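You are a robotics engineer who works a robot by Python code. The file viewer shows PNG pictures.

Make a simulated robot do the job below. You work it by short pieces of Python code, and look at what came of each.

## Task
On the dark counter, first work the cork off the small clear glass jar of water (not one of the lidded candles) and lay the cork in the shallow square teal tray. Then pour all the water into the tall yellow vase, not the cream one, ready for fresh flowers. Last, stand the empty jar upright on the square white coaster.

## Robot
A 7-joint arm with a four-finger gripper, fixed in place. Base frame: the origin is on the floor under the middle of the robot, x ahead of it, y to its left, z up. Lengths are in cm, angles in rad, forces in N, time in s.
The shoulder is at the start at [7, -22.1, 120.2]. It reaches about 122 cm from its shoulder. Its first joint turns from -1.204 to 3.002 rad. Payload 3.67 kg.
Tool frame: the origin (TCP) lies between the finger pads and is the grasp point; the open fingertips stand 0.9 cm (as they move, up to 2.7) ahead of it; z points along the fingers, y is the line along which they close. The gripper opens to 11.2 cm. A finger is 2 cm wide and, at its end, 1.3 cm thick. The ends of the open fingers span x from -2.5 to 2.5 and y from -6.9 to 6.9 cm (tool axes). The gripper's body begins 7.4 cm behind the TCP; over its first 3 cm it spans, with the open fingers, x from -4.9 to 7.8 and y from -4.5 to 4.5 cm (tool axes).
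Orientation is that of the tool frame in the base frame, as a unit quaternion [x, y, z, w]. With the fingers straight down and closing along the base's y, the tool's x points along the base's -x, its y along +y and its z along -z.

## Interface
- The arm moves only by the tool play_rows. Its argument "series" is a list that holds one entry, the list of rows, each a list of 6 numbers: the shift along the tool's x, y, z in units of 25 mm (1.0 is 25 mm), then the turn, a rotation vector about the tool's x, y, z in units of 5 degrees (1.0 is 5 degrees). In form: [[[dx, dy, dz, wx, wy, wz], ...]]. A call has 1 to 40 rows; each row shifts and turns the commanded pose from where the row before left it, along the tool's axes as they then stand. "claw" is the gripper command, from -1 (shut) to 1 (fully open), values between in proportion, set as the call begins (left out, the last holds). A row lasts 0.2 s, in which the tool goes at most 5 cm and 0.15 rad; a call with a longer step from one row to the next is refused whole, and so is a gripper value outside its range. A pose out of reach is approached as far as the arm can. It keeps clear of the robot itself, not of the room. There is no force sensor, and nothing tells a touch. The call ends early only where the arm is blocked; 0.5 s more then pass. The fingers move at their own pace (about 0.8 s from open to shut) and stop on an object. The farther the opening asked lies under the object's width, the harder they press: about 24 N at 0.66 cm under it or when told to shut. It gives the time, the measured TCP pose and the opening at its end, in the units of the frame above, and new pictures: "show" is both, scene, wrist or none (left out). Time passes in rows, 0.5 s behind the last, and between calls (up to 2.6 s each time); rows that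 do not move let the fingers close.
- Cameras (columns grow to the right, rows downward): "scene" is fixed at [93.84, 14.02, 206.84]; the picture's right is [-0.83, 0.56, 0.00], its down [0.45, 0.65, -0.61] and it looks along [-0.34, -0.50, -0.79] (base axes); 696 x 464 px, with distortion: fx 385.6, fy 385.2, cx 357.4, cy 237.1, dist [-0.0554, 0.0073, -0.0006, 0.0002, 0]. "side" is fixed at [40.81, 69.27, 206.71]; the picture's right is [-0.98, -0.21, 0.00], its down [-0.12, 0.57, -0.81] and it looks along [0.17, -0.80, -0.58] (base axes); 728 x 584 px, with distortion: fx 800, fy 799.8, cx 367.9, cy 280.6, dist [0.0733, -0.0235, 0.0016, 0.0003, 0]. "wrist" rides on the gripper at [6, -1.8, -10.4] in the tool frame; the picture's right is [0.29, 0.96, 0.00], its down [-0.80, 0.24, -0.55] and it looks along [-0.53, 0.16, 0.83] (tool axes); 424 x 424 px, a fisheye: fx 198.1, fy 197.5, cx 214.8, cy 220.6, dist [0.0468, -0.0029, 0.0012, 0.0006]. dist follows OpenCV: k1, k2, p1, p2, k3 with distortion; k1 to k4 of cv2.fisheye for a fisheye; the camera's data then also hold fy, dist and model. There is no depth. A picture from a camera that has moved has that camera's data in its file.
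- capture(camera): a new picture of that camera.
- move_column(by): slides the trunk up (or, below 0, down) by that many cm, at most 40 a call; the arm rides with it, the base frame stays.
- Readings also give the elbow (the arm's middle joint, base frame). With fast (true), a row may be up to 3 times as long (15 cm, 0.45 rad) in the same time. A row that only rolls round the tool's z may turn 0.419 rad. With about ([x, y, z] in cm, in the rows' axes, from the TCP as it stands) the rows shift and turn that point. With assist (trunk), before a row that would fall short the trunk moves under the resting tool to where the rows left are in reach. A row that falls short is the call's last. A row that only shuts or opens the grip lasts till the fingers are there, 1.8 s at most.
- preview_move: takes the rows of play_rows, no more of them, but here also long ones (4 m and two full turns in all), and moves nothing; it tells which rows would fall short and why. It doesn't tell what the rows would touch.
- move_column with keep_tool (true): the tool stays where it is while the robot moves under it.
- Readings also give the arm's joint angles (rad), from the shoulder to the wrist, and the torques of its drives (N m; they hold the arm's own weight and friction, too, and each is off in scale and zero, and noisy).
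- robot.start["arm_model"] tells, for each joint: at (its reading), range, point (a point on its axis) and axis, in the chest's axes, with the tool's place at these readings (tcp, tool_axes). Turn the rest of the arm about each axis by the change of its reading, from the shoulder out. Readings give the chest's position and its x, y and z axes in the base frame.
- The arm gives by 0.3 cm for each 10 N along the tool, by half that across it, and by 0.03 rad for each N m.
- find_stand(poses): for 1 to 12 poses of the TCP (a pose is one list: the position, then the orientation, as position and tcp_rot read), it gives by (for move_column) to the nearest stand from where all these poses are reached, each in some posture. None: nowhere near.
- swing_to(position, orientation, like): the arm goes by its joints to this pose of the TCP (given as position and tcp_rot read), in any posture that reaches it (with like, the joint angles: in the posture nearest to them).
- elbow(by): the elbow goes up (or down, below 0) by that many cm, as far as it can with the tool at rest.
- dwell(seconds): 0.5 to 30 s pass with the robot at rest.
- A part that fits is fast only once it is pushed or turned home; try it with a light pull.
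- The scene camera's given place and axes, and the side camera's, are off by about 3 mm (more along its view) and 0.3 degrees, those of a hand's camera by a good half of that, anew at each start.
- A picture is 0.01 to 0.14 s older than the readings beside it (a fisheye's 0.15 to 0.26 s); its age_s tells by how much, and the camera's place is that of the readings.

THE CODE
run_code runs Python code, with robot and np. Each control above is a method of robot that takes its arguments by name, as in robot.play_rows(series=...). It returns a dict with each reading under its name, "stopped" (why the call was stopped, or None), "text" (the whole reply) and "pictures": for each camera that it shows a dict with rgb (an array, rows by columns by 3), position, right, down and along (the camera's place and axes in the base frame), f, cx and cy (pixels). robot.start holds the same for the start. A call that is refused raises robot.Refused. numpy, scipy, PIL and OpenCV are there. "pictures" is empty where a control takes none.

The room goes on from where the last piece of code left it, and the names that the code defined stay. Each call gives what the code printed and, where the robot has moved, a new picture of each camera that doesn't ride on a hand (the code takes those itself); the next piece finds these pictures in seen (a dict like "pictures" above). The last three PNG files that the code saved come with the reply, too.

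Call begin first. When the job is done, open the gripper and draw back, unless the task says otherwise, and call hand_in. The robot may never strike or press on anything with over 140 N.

Request:
begin()

```text
The code runs in /workdir/runs/start0.
clock: 0.0
position: [51.86, -71.21, 158.06]
tcp_rot: [0.001, 1.0, -0.001, -0.001]
gripper_width: 11.18
joint angles: [2.882, 0.197, -0.89, 1.082, 0.082, -1.744, -0.89]
joint torques: [22.96, -24.1, -1.7, -17.35, 0.04, 0.14, -0.01]
elbow: [22.18, -35.12, 168.1]
trunk travel left (down, up): [-65.0, 19.0]
chest position: [0.06, -0.13, 120.09]
chest axes: [[1.0, 0.0, -0.0001], [0.0, 1.0, 0.0005], [0.0001, -0.0005, 1.0]]
at 0 s; pictures: scene, side
```

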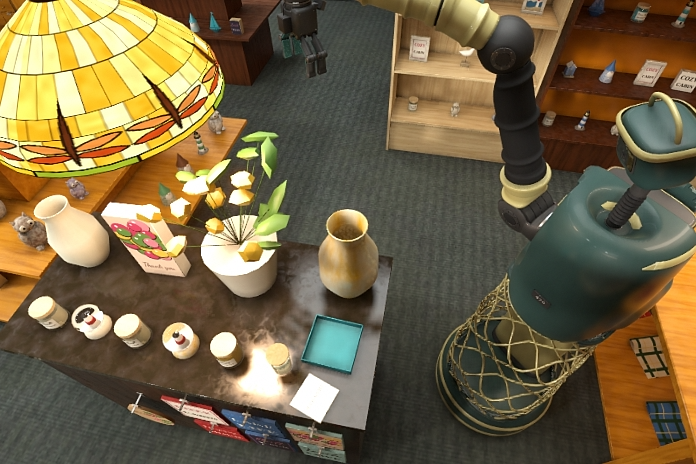

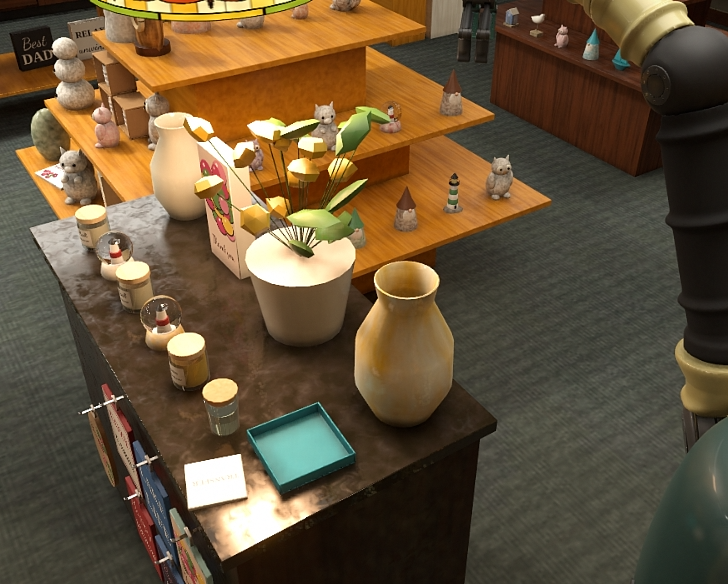

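```python
import cv2, json
from PIL import Image
s=robot.start
for k,v in s.items():
    if k!='pictures': print(k, v)
for k,p in s['pictures'].items():
    print(k,{a:b for a,b in p.items() if a!='rgb'})
def crop(p,x0,y0,x1,y1,sc,name):
    im=Image.fromarray(p['rgb']).crop((x0,y0,x1,y1)).resize((int((x1-x0)*sc),int((y1-y0)*sc)),Image.BICUBIC)
    im.save(name)
crop(s['pictures']['scene'],200,190,420,440,4,'a.png')
crop(s['pictures']['side'],140,240,500,570,3,'b.png')
w=robot.capture(camera='wrist')
print(w.keys())
Image.fromarray(w['pictures']['wrist']['rgb']).resize((848,848)).save('c.png')
print({a:b for a,b in w['pictures']['wrist'].items() if a!='rgb'})
```

```text
stopped None
text clock: 0.0
position: [51.86, -71.21, 158.06]
tcp_rot: [0.001, 1.0, -0.001, -0.001]
gripper_width: 11.18
joint angles: [2.882, 0.197, -0.89, 1.082, 0.082, -1.744, -0.89]
joint torques: [22.96, -24.1, -1.7, -17.35, 0.04, 0.14, -0.01]
elbow: [22.18, -35.12, 168.1]
trunk travel left (down, up): [-65.0, 19.0]
chest position: [0.06, -0.13, 120.09]
chest axes: [[1.0, 0.0, -0.0001], [0.0, 1.0, 0.0005], [0.0001, -0.0005, 1.0]]
clock 0.0
position [51.86, -71.21, 158.06]
tcp_rot [0.001, 1.0, -0.001, -0.001]
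gripper_width 11.18
joint angles [2.882, 0.197, -0.89, 1.082, 0.082, -1.744, -0.89]
joint torques [22.96, -24.1, -1.7, -17.35, 0.04, 0.14, -0.01]
elbow [22.18, -35.12, 168.1]
trunk travel left (down, up) [-65.0, 19.0]
chest position [0.06, -0.13, 120.09]
chest axes [[1.0, 0.0, -0.0001], [0.0, 1.0, 0.0005], [0.0001, -0.0005, 1.0]]
arm_model {'at': [2.88206, 0.19775, -0.89064, 1.08298, 0.08151, -1.74271, -0.88994], 'range': [[-1.15192, 2.96706], [-0.40143, 2.56563], [-2.56563, 2.56563], [0.03491, 2.51327], [-2.86234, 2.86234], [-2.00713, 2.00713], [-3.00197, 3.00197]], 'point': [[6.99, -13.55, 0.02], [6.99, -22.08, 0.02], [10.91, -25.14, 14.81], [22.15, -35.06, 48.18], [31.51, -46.14, 54.41], [51.76, -71.13, 60.01], [51.76, -71.13, 54.51]], 'axis': [[0.0, -1.0, 0.0005], [0.9665, -0.0001, -0.2566], [0.2516, -0.196, 0.9478], [0.7831, 0.6166, -0.0804], [0.6203, -0.7654, 0.1717], [-0.7769, -0.6296, 0.0002], [0.0002, -0.0006, -1.0]], 'slides': [False, False, False, False, False, False, False], 'tcp': [51.76, -71.14, 37.86], 'tool_axes': [[-1.0, -0.0001, -0.0002], [-0.0001, 1.0, -0.0006], [0.0002, -0.0006, -1.0]]}
scene {'position': array([ 93.84,  14.02, 206.84]), 'right': array([-0.8265,  0.563 ,  0.    ]), 'down': array([ 0.4458,  0.6544, -0.6108]), 'along': array([-0.3439, -0.5048, -0.7918]), 'f': 385.6, 'cx': 357.4, 'cy': 237.1, 'fy': 385.2, 'dist': array([-0.0554,  0.0073, -0.0006,  0.0002,  0.    ]), 'model': 'radial', 'age_s': 0.046}
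wrist {'position': array([ 45.94, -73.08, 168.28]), 'right': array([-0.2878,  0.9577,  0.0011]), 'down': array([0.7971, 0.239 , 0.5546]), 'along': array([ 0.5309,  0.1605, -0.8321]), 'f': 198.1, 'cx': 214.8, 'cy': 220.6, 'fy': 197.5, 'dist': array([ 0.0468, -0.0029,  0.0012,  0.0006]), 'model': 'fisheye', 'age_s': 0.225}
side {'position': array([ 40.81,  69.27, 206.71]), 'right': array([-0.9781, -0.2081,  0.    ]), 'down': array([-0.1211,  0.5692, -0.8132]), 'along': array([ 0.1692, -0.7954, -0.5819]), 'f': 800.0, 'cx': 367.9, 'cy': 280.6, 'fy': 799.8, 'dist': array([ 0.0733, -0.0235,  0.0016,  0.0003,  0.    ]), 'model': 'radial', 'age_s': 0.019}
dict_keys(['stopped', 'text', 'taken', 'pictures'])
{'position': array([ 45.94, -73.08, 168.28]), 'right': array([-0.2878,  0.9577,  0.0011]), 'down': array([0.7971, 0.239 , 0.5546]), 'along': array([ 0.5309,  0.1605, -0.8321]), 'f': 198.1, 'cx': 214.8, 'cy': 220.6, 'fy': 197.5, 'dist': array([ 0.0468, -0.0029,  0.0012,  0.0006]), 'model': 'fisheye', 'age_s': 0.225}
at 0 s; pictures: a.png, b.png, c.png
```

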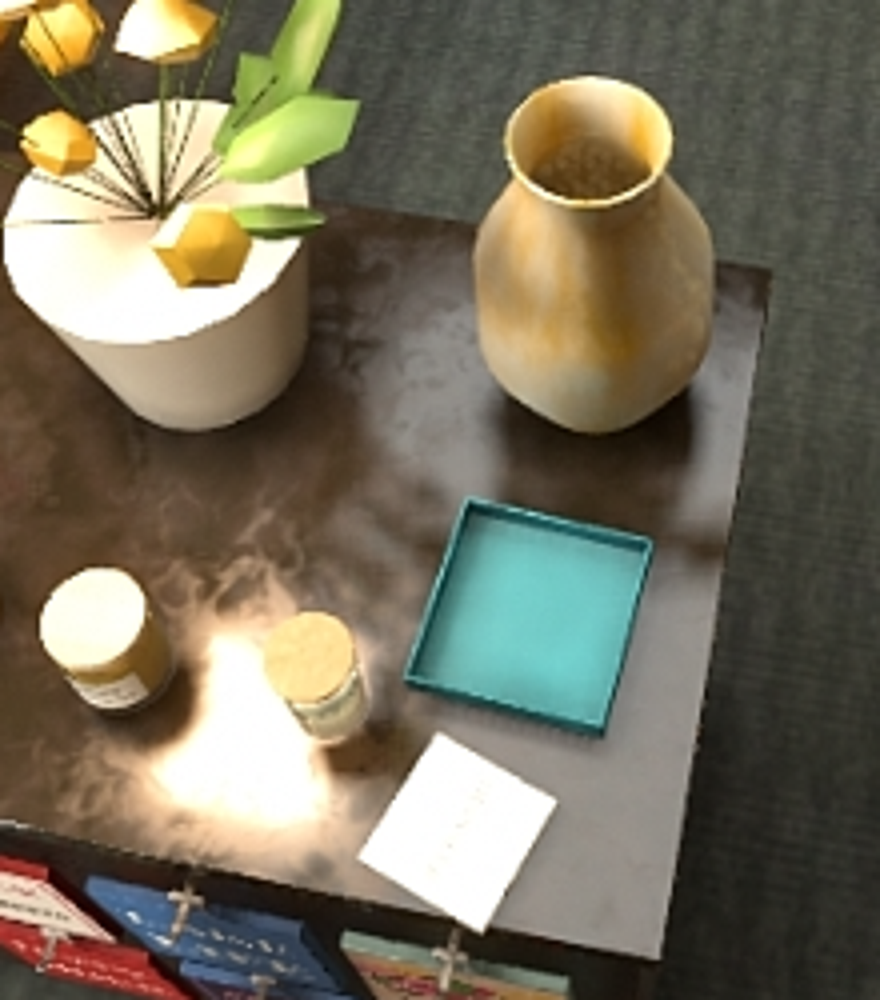

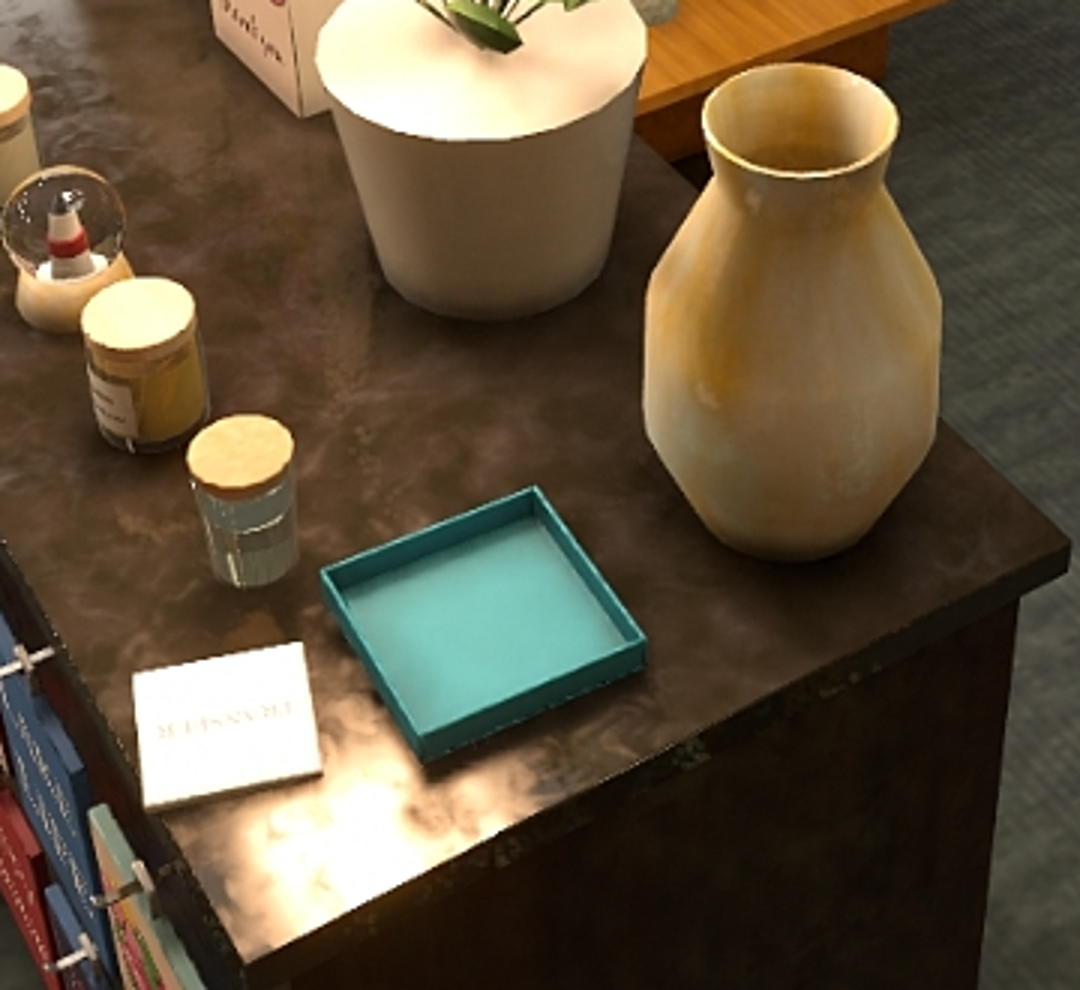

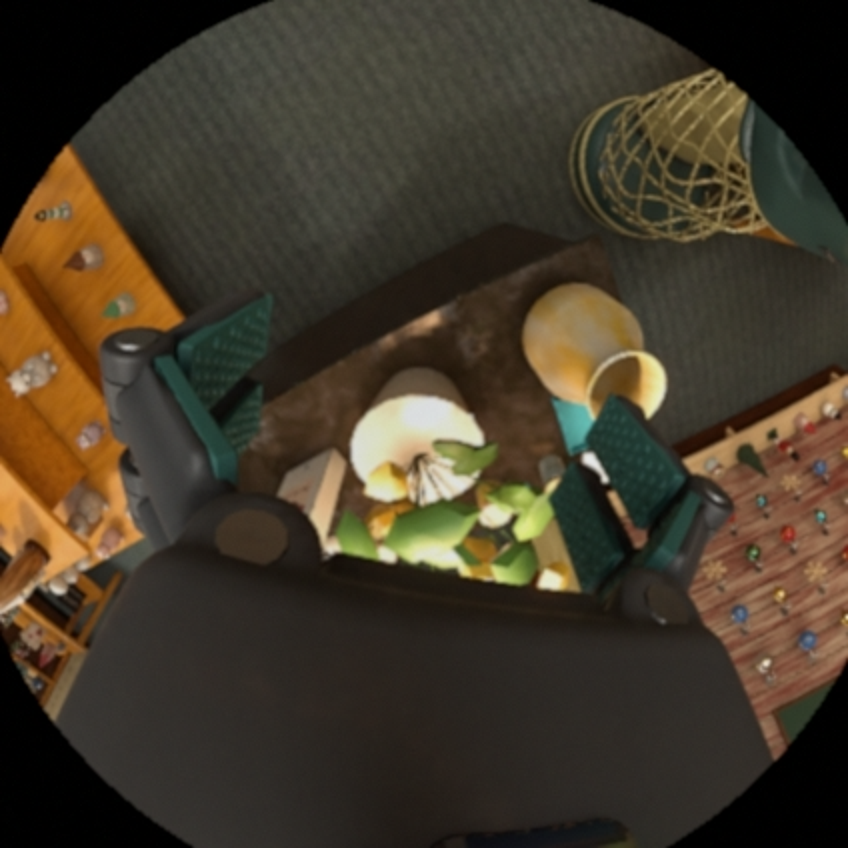

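```python
from scipy.spatial.transform import Rotation as R
from scipy.optimize import least_squares
np.set_printoptions(precision=2,suppress=True,linewidth=150)
def KM(p): return np.array([[p['f'],0,p['cx']],[0,p['fy'],p['cy']],[0,0,1.]])
def axes(p):
    A=np.array([p['right'],p['down'],p['along']],float); u,s,vt=np.linalg.svd(A); return u@vt
def ray(p,uv):
    pt=np.array([[uv]],float)
    if p['model']=='fisheye': n=cv2.fisheye.undistortPoints(pt,KM(p),np.array(p['dist'],float))[0,0]
    else: n=cv2.undistortPoints(pt,KM(p),np.array(p['dist'],float))[0,0]
    d=np.array([n[0],n[1],1])@axes(p); return np.array(p['position'],float),d/np.linalg.norm(d)
def proj(p,X):
    X=np.atleast_2d(np.array(X,float)); c=(X-p['position'])@axes(p).T
    if p['model']=='fisheye':
        r=np.hypot(c[:,0],c[:,1]); th=np.arctan2(r,c[:,2]); k=p['dist']
        td=th*(1+k[0]*th**2+k[1]*th**4+k[2]*th**6+k[3]*th**8)
        return np.c_[p['f']*td*c[:,0]/r+p['cx'],p['fy']*td*c[:,1]/r+p['cy']]
    return cv2.projectPoints(c,np.zeros(3),np.zeros(3),KM(p),np.array(p['dist'],float))[0][:,0]
def tri(*obs):
    A=np.zeros((3,3));b=np.zeros(3);rs=[ray(*o) for o in obs]
    for o,d in rs:
        M=np.eye(3)-np.outer(d,d);A+=M;b+=M@o
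    X=np.linalg.solve(A,b)
    return X,np.array([np.linalg.norm(np.cross(X-o,d)) for o,d in rs])
def onz(p,uv,z):
    o,d=ray(p,uv);return o+d*(z-o[2])/d[2]
SC=s['pictures']['scene'];SD=s['pictures']['side']
a=lambda x,y:(200+x/4-.5,190+y/4-.5)
b=lambda x,y:(140+x/3-.5,240+y/3-.5)
pts={'cork':((311,659),(240,451)),'vase':((589,141),(800,119)),
'tray1':((469,497),(536,487)),'tray2':((654,539),(647,638)),'tray3':((606,723),(420,738)),'tray4':((406,680),(321,571)),
'co1':((440,733),(302,643)),'co2':((557,801),(322,770)),'co3':((483,931),(144,806)),'co4':((359,858),(132,673)),
'cnt1':((773,270),(1070,543)),'cnt2':((661,960),(245,965)),'candle':((94,618),(138,313)),'pot':((160,220),(490,52))}
for k,(u,v) in pts.items(): print(k,*tri((SC,a(*u)),(SD,b(*v))))
crop(SC,255,330,305,390,14,'a.png');crop(SD,190,370,255,445,12,'b.png')
```

```text
cork [ 90.02 -30.21 104.96] [0.4 0.4]
vase [ 58.16 -43.47 125.25] [0.3 0.3]
tray1 [ 73.64 -37.95  97.88] [0.31 0.31]
tray2 [ 63.83 -26.91  98.01] [0.28 0.28]
tray3 [ 74.78 -17.13  97.97] [0.14 0.14]
tray4 [ 84.77 -28.04  97.93] [0.44 0.44]
co1 [ 84.59 -23.86  96.17] [0.34 0.34]
co2 [ 80.25 -15.1   96.16] [0.31 0.31]
co3 [ 89.03 -10.54  96.49] [0.25 0.25]
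co4 [ 93.57 -19.38  96.47] [0.35 0.35]
cnt1 [ 39.73 -43.17  94.95] [0.24 0.24]
cnt2 [80.14 -2.54 95.71] [0.27 0.27]
candle [101.28 -41.36 104.77] [0.4 0.4]
pot [ 83.88 -65.07 111.98] [0.56 0.56]
at 0 s; pictures: a.png, b.png
```

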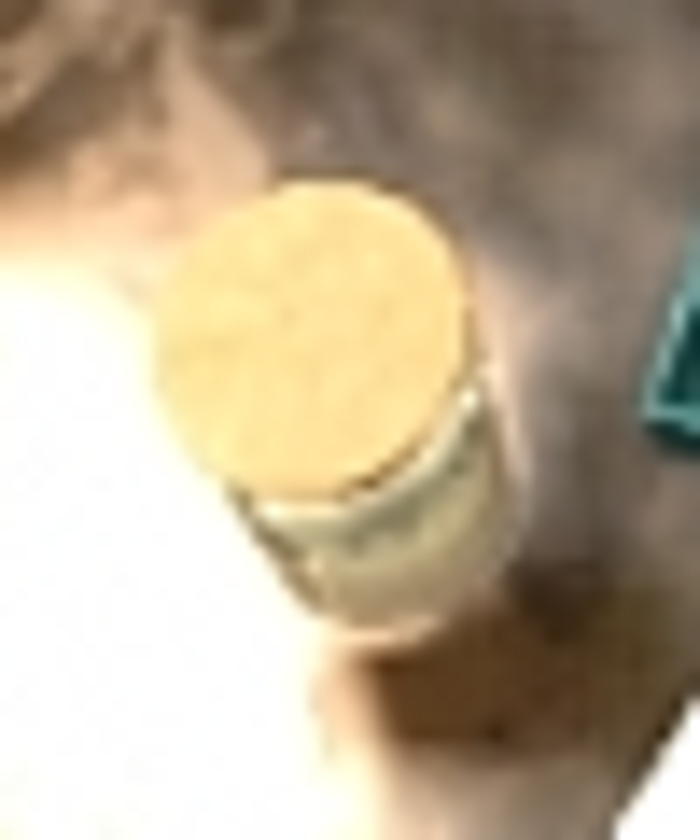

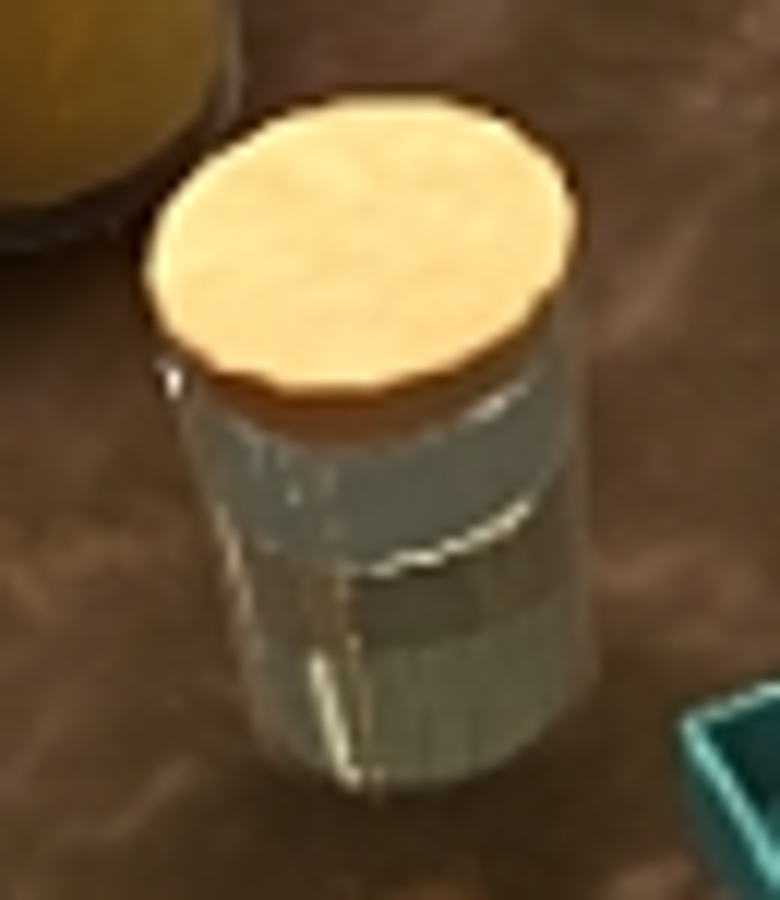

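```python
crop(SC,0,0,320,320,3,'a.png');crop(SD,60,0,420,300,3,'b.png')
def fitcirc(obs,x0):
    def f(x):
        r=[]
        for p,uvs in obs:
            for uv in uvs:
                X=onz(p,uv,x[2]); r.append(np.hypot(*(X[:2]-x[:2]))-x[3])
        return r
    o=least_squares(f,x0);return o.x,np.abs(o.fun).max()
print(fitcirc([(SC,[(224,90),(200,127),(150,160),(100,175),(50,178),(0,170)]),(SD,[(90,3),(130,15),(200,22),(260,16),(305,2)])],[120,-50,160,20]))
```

```text
(array([-40142.64, 486335.92,    169.47, 488041.36]), np.float64(8.064982068666723))
at 0 s; pictures: a.png, b.png
```

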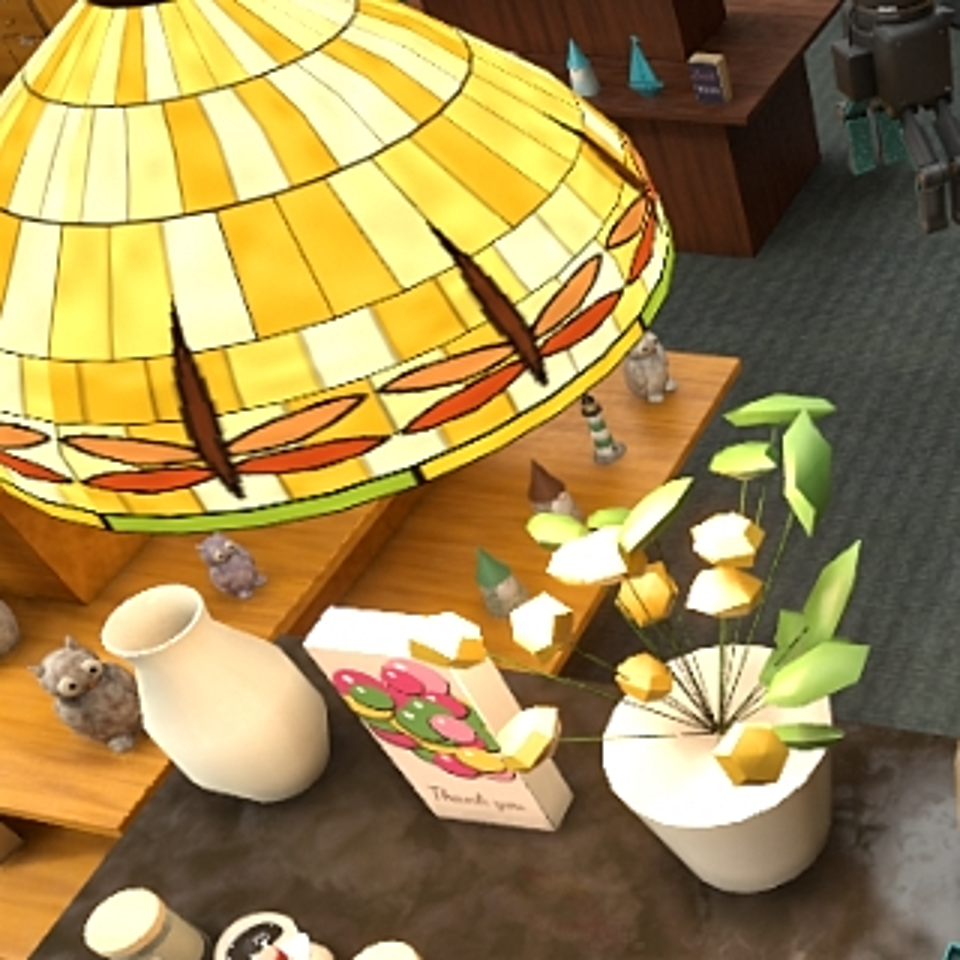

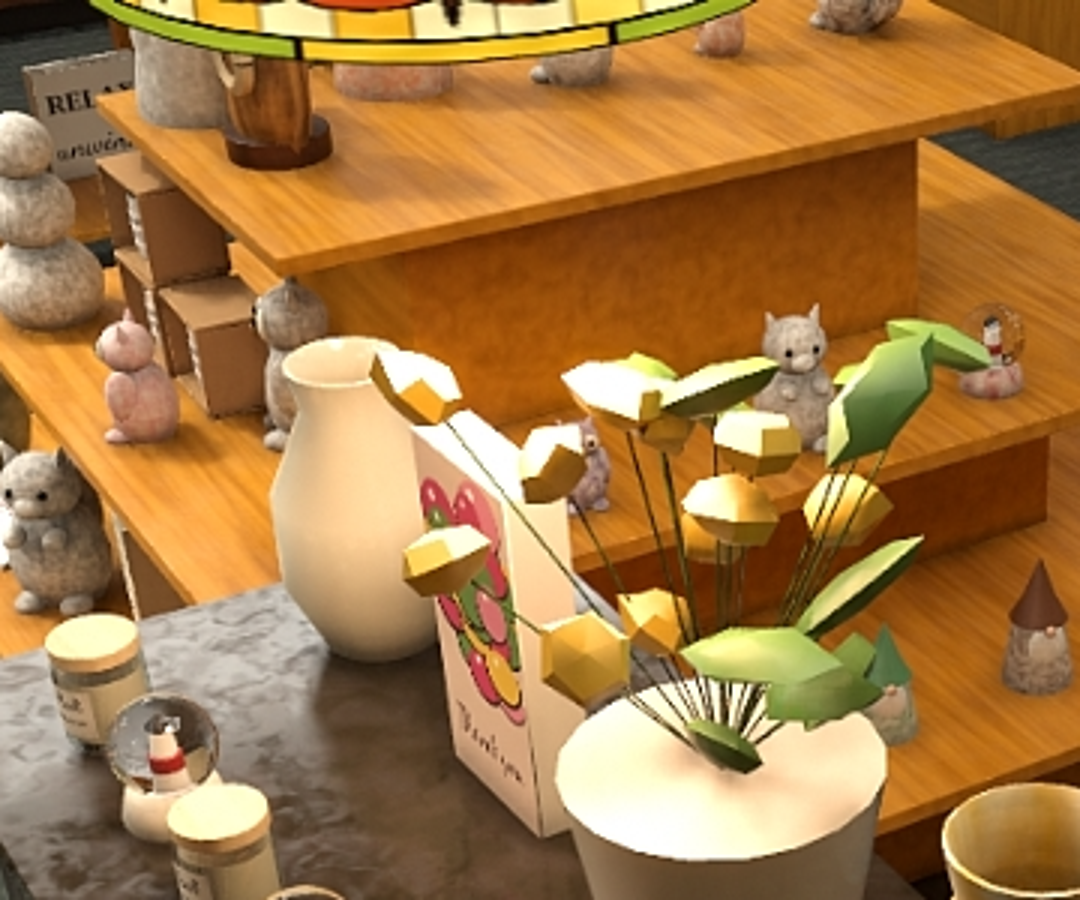

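```python
def fitcirc(obs,x0,lim=None):
    th=np.linspace(0,2*np.pi,720)
    def f(x):
        C=np.c_[x[0]+x[3]*np.cos(th),x[1]+x[3]*np.sin(th),0*th+x[2]];r=[]
        for p,uvs in obs:
            P=proj(p,C)
            for uv in uvs:
                d=np.linalg.norm(P-uv,axis=1);i=d.argmin();t=P[(i+1)%720]-P[i-1];t/=np.linalg.norm(t)
                e=np.array(uv)-P[i]; r.append(t[0]*e[1]-t[1]*e[0])
        return r
    o=least_squares(f,x0);return o.x,np.abs(o.fun).max()
A=lambda x,y:(x/3-.5,y/3-.5);B=lambda x,y:(60+x/3-.5,y/3-.5)
print(tri((SC,A(421,483)),(SD,B(302,58))),tri((SC,A(421,483)),(SD,B(612,43))),tri((SC,A(108,531)),(SD,B(302,58))),tri((SC,A(646,330)),(SD,B(612,43))))
for x0 in ([115,-40,170,20],[110,-30,165,20]):
  print(fitcirc([(SC,[A(677,250),A(646,330),A(421,483),A(108,531),A(0,495),A(550,415)]),(SD,[B(92,5),B(302,60),B(450,63),B(612,44),B(750,2)])],x0))
print('vase',fitcirc([(SC,[a(506,140),a(590,75),a(673,140),a(590,207)]),(SD,[b(702,115),b(800,62),b(899,120),b(800,178)])],[58,-43,125,5]))
c=lambda x,y:(255+x/14-.5,330+y/14-.5);d=lambda x,y:(190+x/12-.5,370+y/12-.5)
print('cork',fitcirc([(SC,[c(153,350),c(330,178),c(470,310),c(300,500),c(410,445),c(210,230)]),(SD,[d(146,270),d(390,96),d(577,220),d(330,390),d(250,135),d(490,330)])],[90,-30,105,3]))
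for n,u,v in [('leaf1',(780,408),(935,343)),('leaf2',(806,470),(880,400)),('leaf3',(858,545),(920,540)),('leaf4',(865,648),(880,692)),('fl',(752,755),(585,660)),('leaf5',(842,735),(755,770)),('fl2',(530,738),(445,560)),('fl3',(447,640),(415,385))]:
    print(n,tri((SC,A(*u)),(SD,B(*v))))
```

```text
(array([ 96.11, -41.76, 168.34]), array([0.25, 0.25])) (array([ 92.64, -63.03, 158.91]), array([6.37, 6.37])) (array([114.65, -72.72, 155.37]), array([3.61, 3.61])) (array([ 81.77, -47.2 , 168.55]), array([0.12, 0.12]))
(array([ 96.2 , -61.65, 168.7 ,  20.61]), np.float64(2.3715211581595996))
(array([ 95.03, 638.16, 168.15, 686.31]), np.float64(24.05914042090647))
vase (array([ 58.05, -43.53, 125.43,   5.78]), np.float64(1.5818543791704553))
cork (array([ 89.93, -30.4 , 105.04,   3.18]), np.float64(1.86808113193525))
leaf1 (array([ 69.19, -66.66, 145.25]), array([0.14, 0.14]))
leaf2 (array([ 70.8 , -58.35, 145.06]), array([0.17, 0.17]))
leaf3 (array([ 68.18, -56.82, 136.67]), array([0.35, 0.35]))
leaf4 (array([ 70.32, -54.33, 126.97]), array([0.49, 0.49]))
fl (array([ 85.04, -43.11, 134.28]), array([0.27, 0.27]))
leaf5 (array([ 76.47, -47.88, 124.82]), array([0.12, 0.12]))
fl2 (array([ 99.23, -56.94, 131.75]), array([0.25, 0.25]))
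fl3 (array([100.8 , -59.49, 142.51]), array([0.24, 0.24]))
at 0 s; pictures: none, as the robot has not moved
```

```python
AM=robot.start['arm_model']
q_at=np.array(AM['at']);PTS=np.array(AM['point']);AX=np.array(AM['axis']);AX/=np.linalg.norm(AX,axis=1)[:,None];RNG=np.array(AM['range'])
T0=np.array(AM['tcp']);R0=R.from_matrix(np.array(AM['tool_axes']).T).as_matrix()
def fk(q,chest):
    Rm=np.eye(3);t=np.zeros(3);P=[]
    for i in range(7):
        P.append(Rm@PTS[i]+t)
        Ri=R.from_rotvec(AX[i]*(q[i]-q_at[i])).as_matrix()
        t=t+Rm@(PTS[i]-Ri@PTS[i]);Rm=Rm@Ri
    return Rm@T0+t+chest,Rm@R0,np.array(P)+chest
ST=dict(robot.start)
def upd(r):
    global ST,last
    last=r
    for k in r:
        if k!='pictures': ST[k]=r[k]
    return r
def pose(): return np.array(ST['position'],float),R.from_quat(ST['tcp_rot'])
def show():
    p,r=pose();M=r.as_matrix()
    print('t',ST['clock'],'p',p,'x',M[:,0],'y',M[:,1],'z',M[:,2],'w',ST['gripper_width'],'stopped',ST['stopped'])
    print('  q',ST['joint angles'],'elbow',ST['elbow'],'chest',ST['chest position'],'tau',ST['joint torques'])
def rows_to(p0,r0,p1,r1,ds=3.0,da=0.1,n=None,ease=False):
    rv=(r0.inv()*r1).as_rotvec()
    if n is None: n=int(max(1,np.ceil(np.linalg.norm(p1-p0)/ds*(1.5 if ease else 1)),np.ceil(np.linalg.norm(rv)/da*(1.5 if ease else 1))))
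    u=np.linspace(0,1,n+1)
    if ease: u=3*u**2-2*u**3
    return [(p0+(p1-p0)*k,r0*R.from_rotvec(rv*k)) for k in u[1:]]
def mkrows(p0,r0,path):
    rows=[]
    for p,r in path:
        rows.append(list(map(float,np.r_[r0.inv().apply(p-p0)/2.5,(r0.inv()*r).as_rotvec()/np.radians(5)])));p0,r0=p,r
    return rows
def ori(z,x):
    z=np.array(z,float);z/=np.linalg.norm(z);x=np.array(x,float);x-=z*(x@z);x/=np.linalg.norm(x)
    return R.from_matrix(np.c_[x,np.cross(z,x),z])
DOWN=ori([0,0,-1],[-1,0,0])
print(fk(ST['joint angles'],np.array(ST['chest position'])))
p0,r0=pose()
path=rows_to(p0,r0,np.array([55,-22,158.]),DOWN)
path+=rows_to(*path[-1],np.array([84,-24,125.]),DOWN)
print(len(path));r=robot.preview_move(series=[mkrows(p0,r0,path)]);print(r)
```

```text
(array([ 51.86, -71.19, 158.03]), array([[-1., -0.,  0.],
       [-0.,  1., -0.],
       [-0., -0., -1.]]), array([[  7.05, -13.68, 120.11],
       [  7.05, -22.21, 120.11],
       [ 10.97, -25.26, 134.9 ],
       [ 22.22, -35.15, 168.28],
       [ 31.58, -46.21, 174.53],
       [ 51.85, -71.18, 180.18],
       [ 51.85, -71.18, 174.68]]))
32
{'stopped': None, 'text': "would fall short: row 11, 12, 13, 14, 15, 16, 17 (row 11: the arm would meet the robot's body; short by 2.2 cm and 0.0 rad; another posture of the arm reaches the last pose; with assist the robot looks for a place from which the rows are in reach)", 'would fall short': "row 11, 12, 13, 14, 15, 16, 17 (row 11: the arm would meet the robot's body; short by 2.2 cm and 0.0 rad; another posture of the arm reaches the last pose; with assist the robot looks for a place from which the rows are in reach)", 'pictures': {}}
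at 0 s; pictures: scene, side
```

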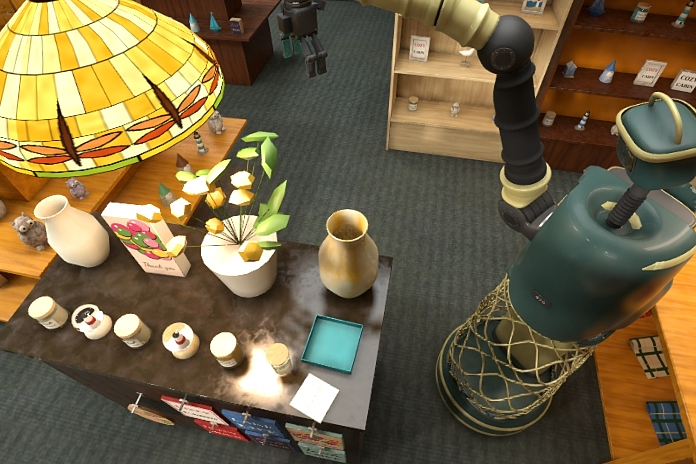

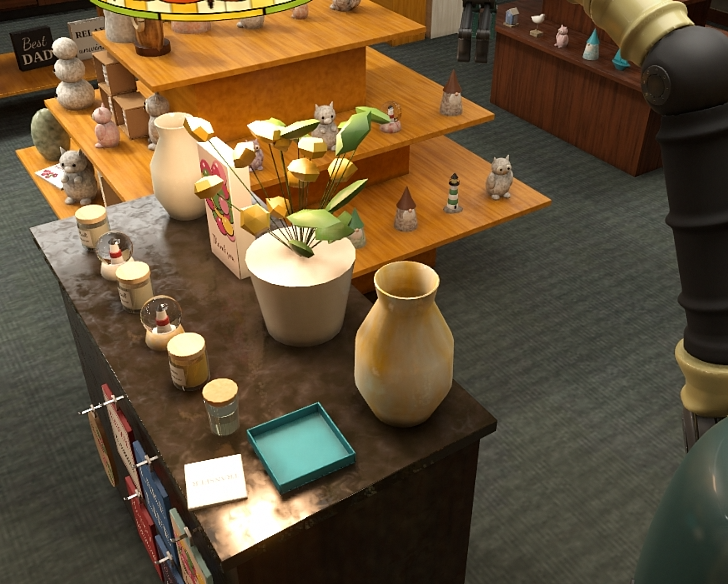

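```python
CMD=[None]
def plan(wps,ds=3.0,da=0.1,ease=False,start=None):
    p,r=start if start is not None else pose();p0,r0=p,r;path=[]
    for w in wps:
        P=np.array(w[0],float);Rr=w[1] if w[1] is not None else r
        path+=rows_to(p,r,P,Rr,ds,da,n=(w[2] if len(w)>2 else None),ease=ease);p,r=P,Rr
    return mkrows(p0,r0,path)
def prev(rows):
    r=robot.preview_move(series=[rows]);print(len(rows),'rows:',r['text']);return r
def play(rows,**k):
    for i in range(0,len(rows),40):
        r=upd(robot.play_rows(series=[rows[i:i+40]],**k))
        if r['stopped']: print('STOPPED',r['text']);break
    show();return r
rows=plan([([55,-52,153],DOWN),([63,-36,146],DOWN),([76,-20,136],DOWN),([82,-22,122],DOWN)])
prev(rows)
```

```text
28 rows: every row is in reach
at 0 s; pictures: scene, side
```

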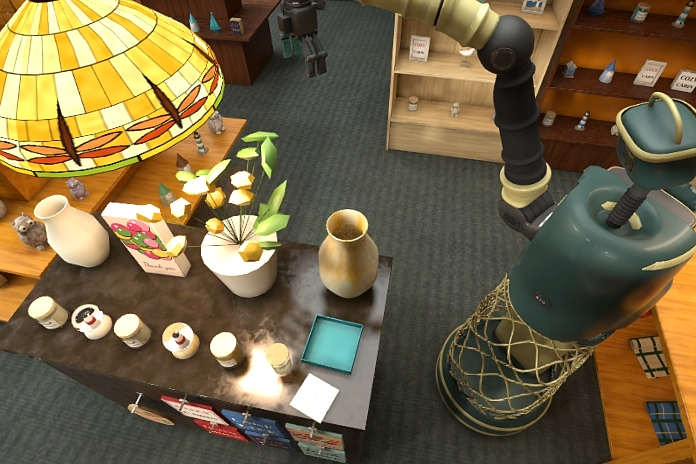

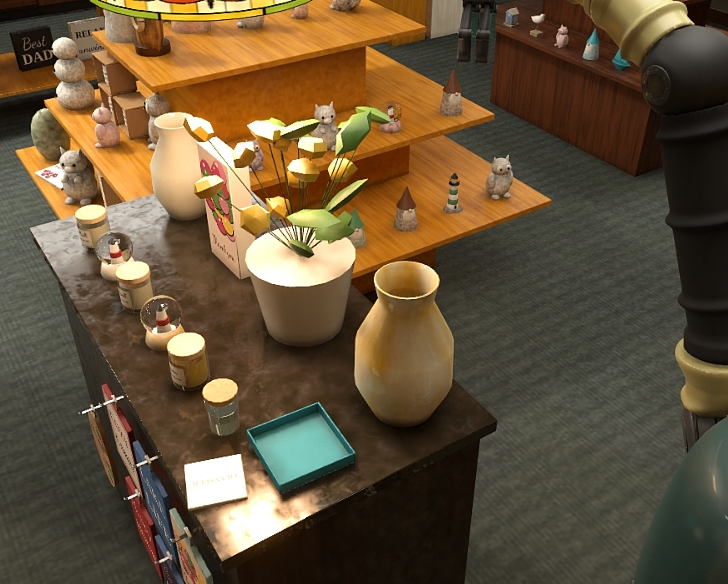

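```python
rows=plan([([55,-52,153],DOWN),([63,-36,146],DOWN),([76,-20,136],DOWN)])
r=play(rows,show='wrist')
def wsave(name='w.png',sc=2,box=(0,0,424,424),p=None):
    if p is None: p=robot.capture(camera='wrist')['pictures']['wrist']
    crop(p,*box,sc,name);return p
W1=wsave()
```

```text
t 5.0 p [ 75.86 -20.11 136.14] x [-1.  0.  0.] y [ 0.  1. -0.] z [-0. -0. -1.] w 11.18 stopped None
  q [2.759, -0.237, -0.244, 1.485, 0.314, -1.339, -0.22] elbow [29.1, -10.8, 166.08] chest [0.02, -0.09, 120.12] tau [34.95, 8.1, -5.64, -16.83, 0.13, 0.28, -0.06]
at 5 s; pictures: scene, side, w.png
```

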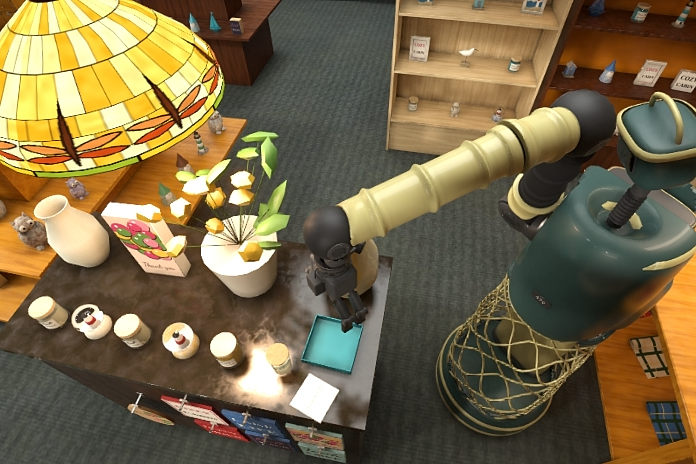

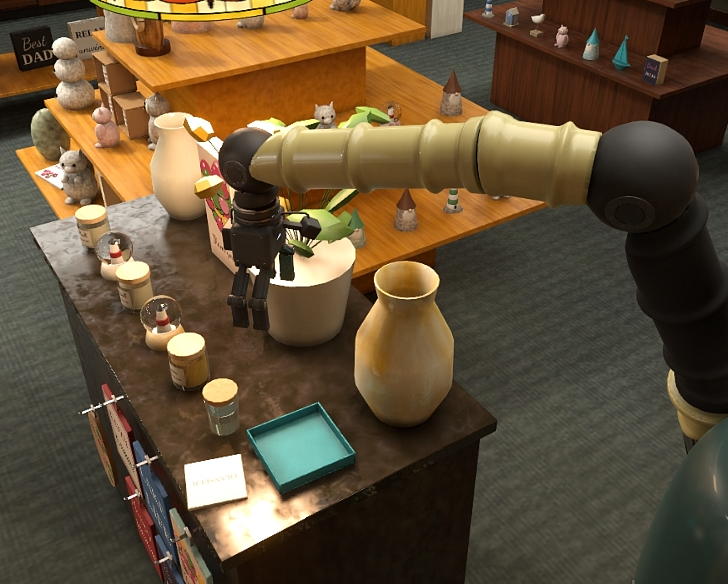

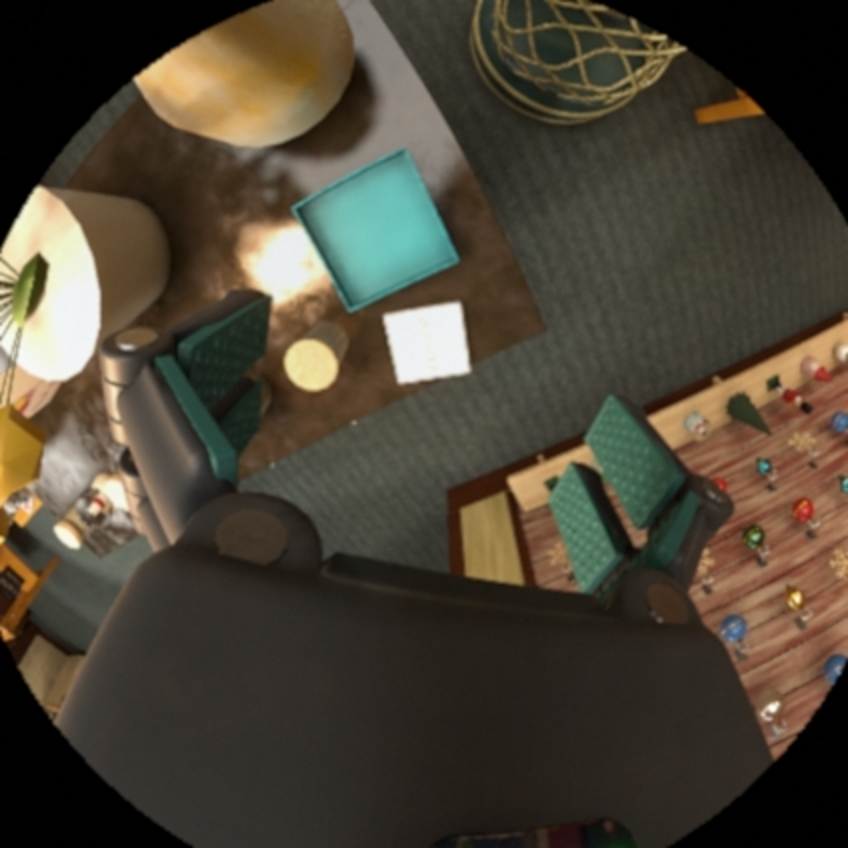

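```python
r=play(plan([([86,-24,118],DOWN)]))
W2=wsave('w2.png')
r=play(plan([([80,-26,105],DOWN)],ds=2))
W3=wsave('w3.png')
uv=proj(W3,[90,-30.3,102])[0];print(uv)
crop(W3,int(uv[0])-60,int(uv[1])-60,int(uv[0])+60,int(uv[1])+60,7,'w4.png')
```

```text
t 7.1 p [ 86.25 -23.85 117.92] x [-1.  0.  0.] y [ 0.  1. -0.] z [-0.  0. -1.] w 11.18 stopped None
  q [2.454, -0.162, -0.248, 1.384, 0.314, -1.126, -0.234] elbow [42.53, -14.66, 157.68] chest [0.08, -0.12, 120.14] tau [45.65, 3.08, -4.77, -16.55, 0.12, 0.2, -0.01]
t 9.3 p [ 79.85 -25.82 104.98] x [-1.   -0.01 -0.  ] y [-0.01  1.    0.  ] z [ 0.  0. -1.] w 11.18 stopped None
  q [2.431, -0.14, -0.213, 1.655, 0.34, -0.827, -0.314] elbow [43.27, -15.69, 157.19] chest [0.01, -0.06, 120.25] tau [45.01, 3.11, -4.73, -14.37, 0.18, 0.1, 0.0]
[142.57 265.85]
at 9 s; pictures: scene, side, w2.png, w3.png, w4.png
```

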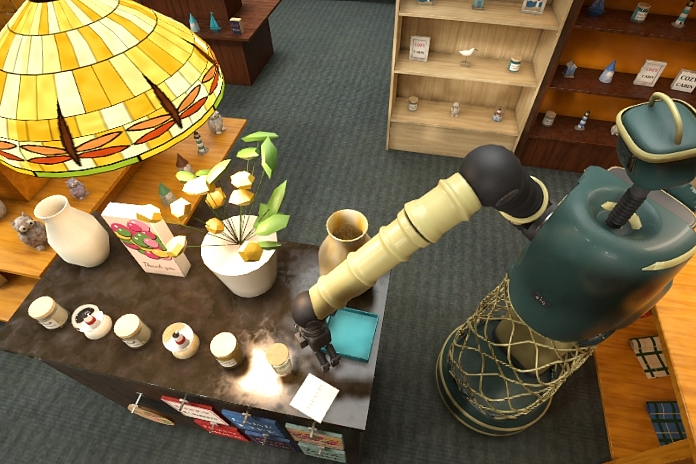

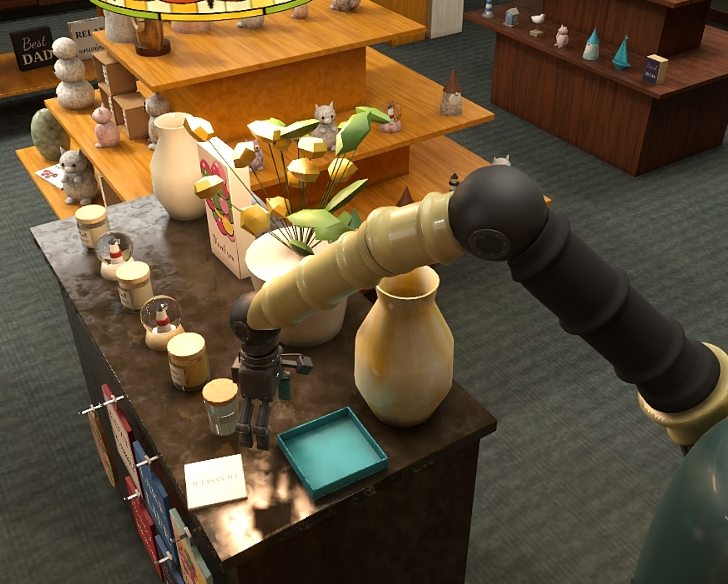

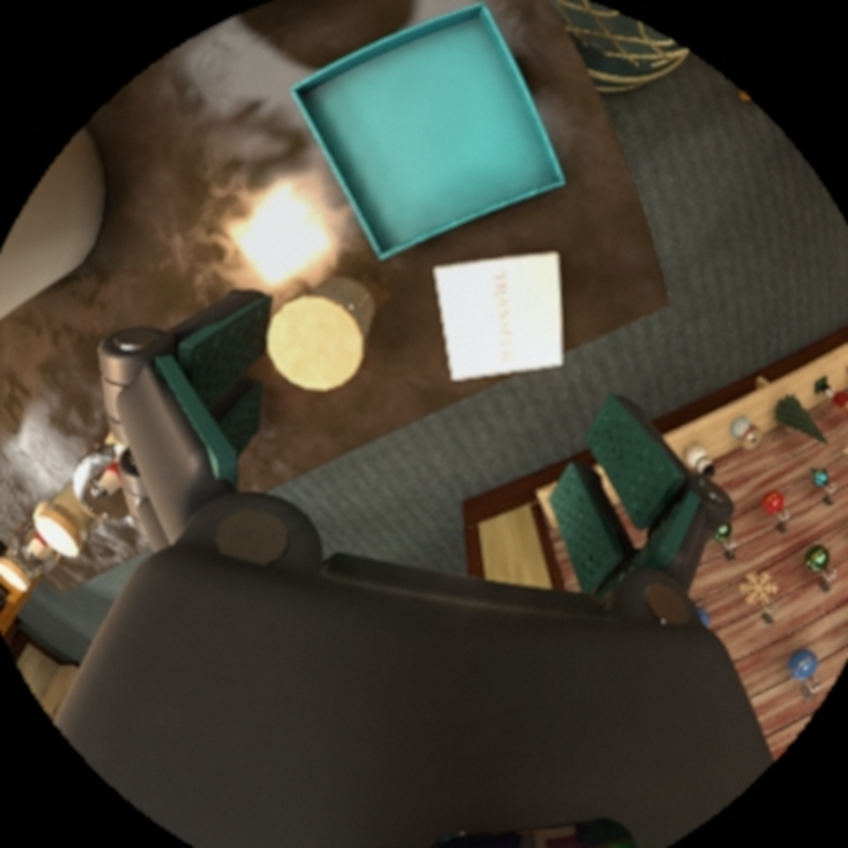

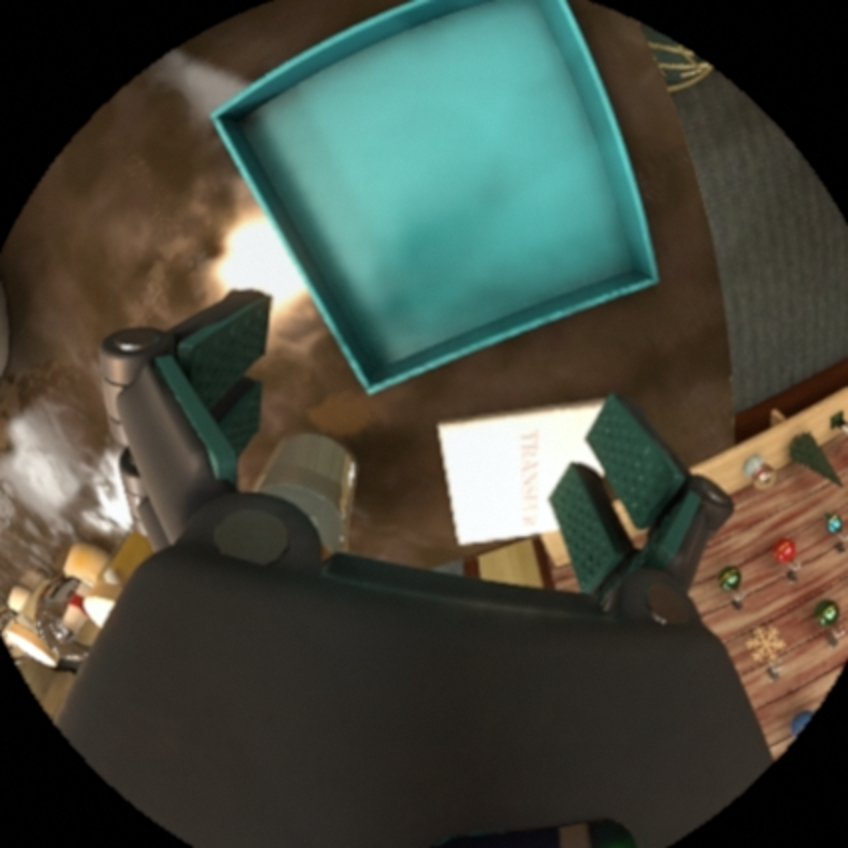

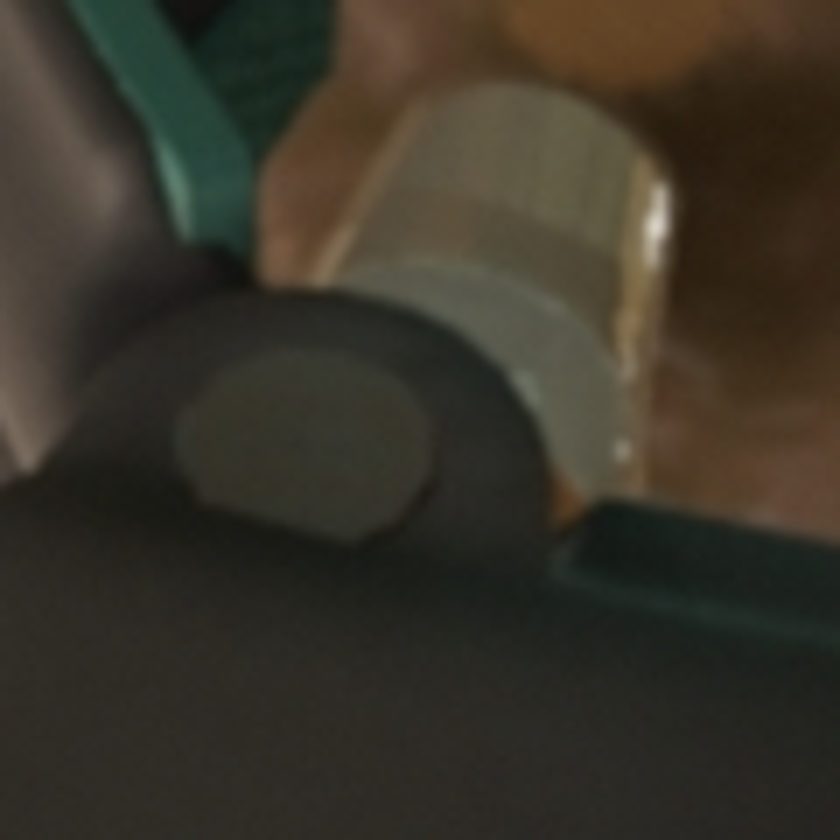

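```python
h=lambda x,y:(x/2-.5,y/2-.5)
for n,W,P in [('W1',W1,[(293,209),(404,150),(459,260),(351,310)]),('W2',W2,[(291,90),(484,5),(565,183),(382,259)]),('W3',W3,[(214,117),(657,281),(371,392)])]:
    print(n,[onz(W,h(*u),97.9)[:2] for u in P])
for n,W,P in [('W1',W1,[(384,314),(461,302),(470,373),(397,384)]),('W2',W2,[(434,267),(557,252),(563,364),(452,380)]),('W3',W3,[(439,423),(457,543)])]:
    print('coaster',n,[onz(W,h(*u),96.2)[:2] for u in P])
S2=seen['side'];C2=seen['scene']
crop(C2,200,190,420,440,4,'a.png');crop(S2,140,240,500,570,3,'b.png')
print([onz(S2,u,97.9)[:2] for u in [(349,407),(387,458),(313,492),(277,436)]])
```

```text
W1 [array([ 73.88, -37.53]), array([ 64.28, -26.6 ]), array([ 74.92, -16.78]), array([ 84.62, -27.8 ])]
W2 [array([ 74.06, -37.82]), array([ 64.37, -26.68]), array([ 75.26, -17.01]), array([ 85.06, -28.05])]
W3 [array([ 72.04, -37.63]), array([ 73.26, -16.6 ]), array([ 83.13, -27.77])]
coaster W1 [array([ 84.54, -23.7 ]), array([ 80.18, -14.67]), array([ 89.31, -10.27]), array([ 93.87, -19.51])]
coaster W2 [array([ 84.82, -24.05]), array([ 80.41, -15.1 ]), array([ 89.34, -10.55]), array([ 93.91, -19.61])]
coaster W3 [array([ 84.83, -23.66]), array([ 94.03, -19.33])]
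[array([ 67.35, -38.11]), array([ 57.85, -27.14]), array([ 68.74, -17.14]), array([ 78.56, -28.14])]
at 9 s; pictures: a.png, b.png
```

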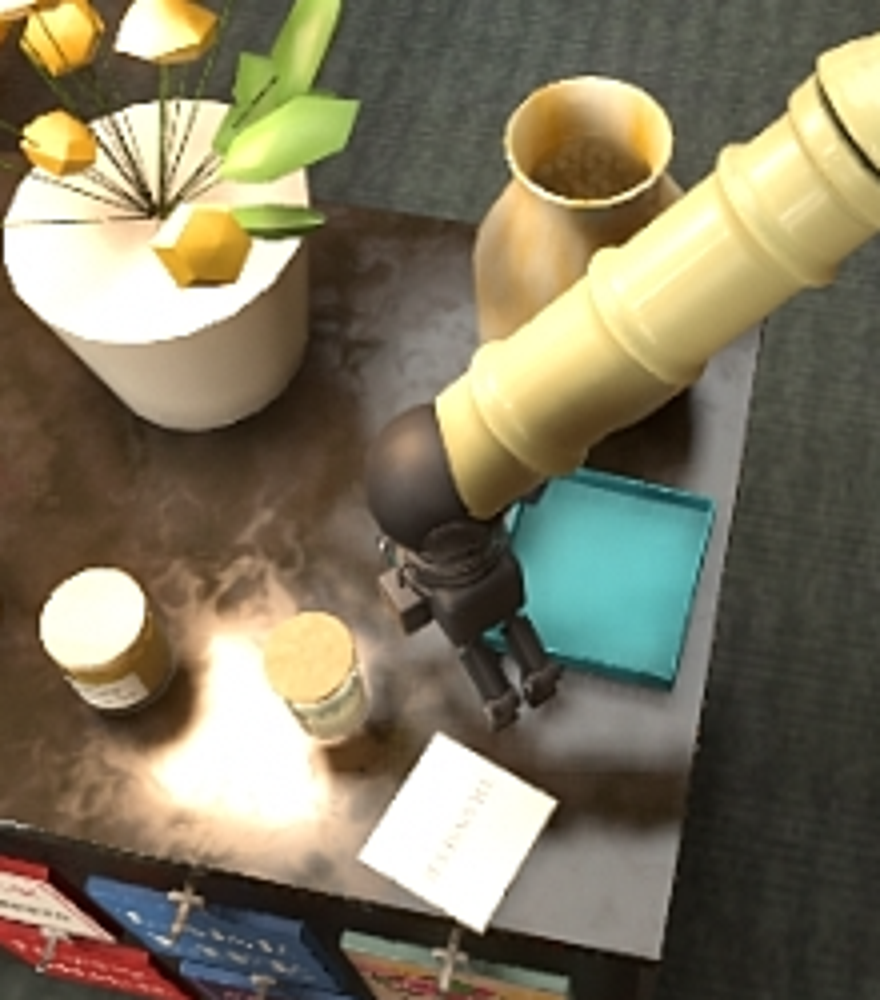

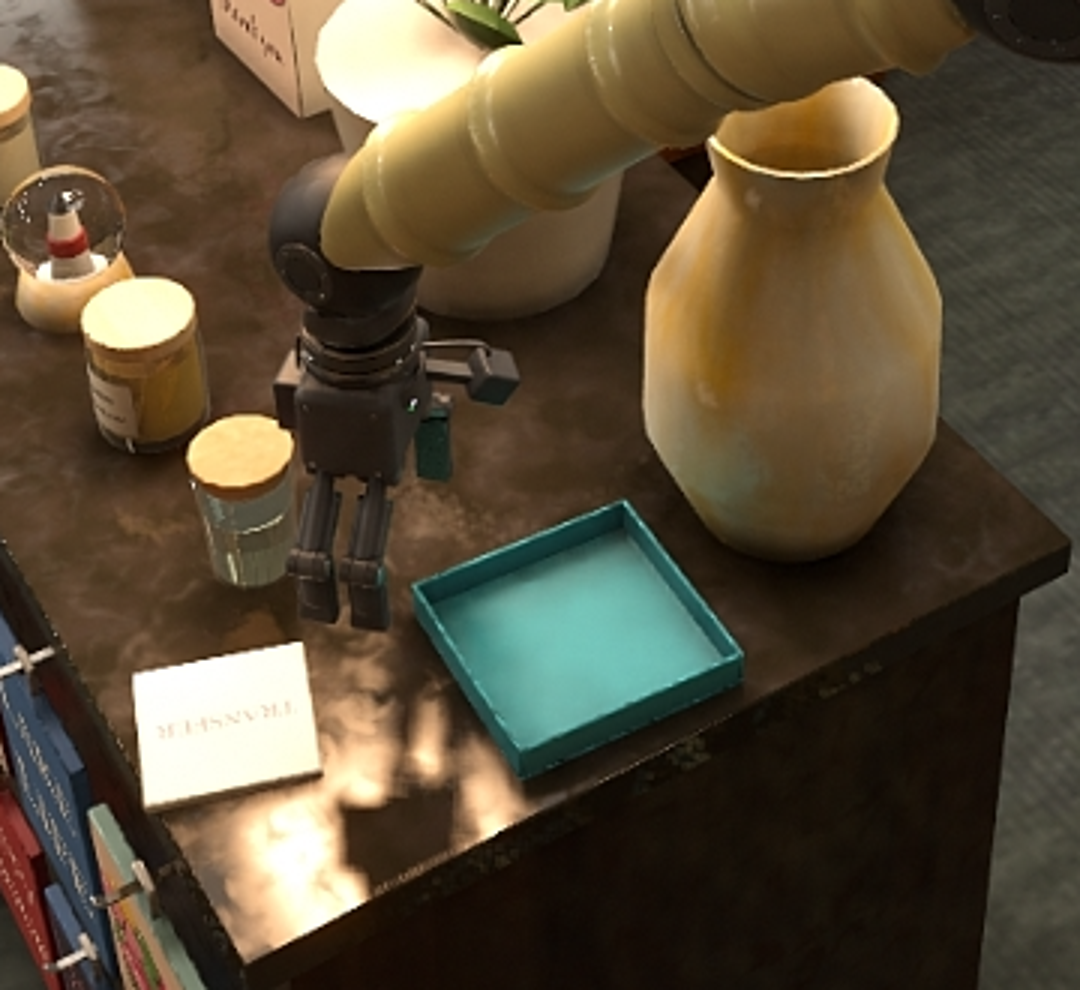

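```python
r=upd(robot.dwell(seconds=2));show()
W4=wsave('w2.png')
S3=robot.capture(camera='side')['pictures']['side']
print(np.abs(S3['rgb'].astype(int)-S2['rgb']).max(axis=2)[400:510,270:400].mean())
```

```text
t 11.5 p [ 79.87 -25.84 105.  ] x [-1.   -0.01 -0.  ] y [-0.01  1.    0.  ] z [ 0.  0. -1.] w 11.18 stopped None
  q [2.431, -0.14, -0.213, 1.655, 0.34, -0.827, -0.314] elbow [43.27, -15.69, 157.19] chest [0.0, -0.1, 120.25] tau [44.57, 2.39, -4.93, -13.81, 0.04, 0.17, -0.02]
19.062167832167834
at 12 s; pictures: scene, side, w2.png
```

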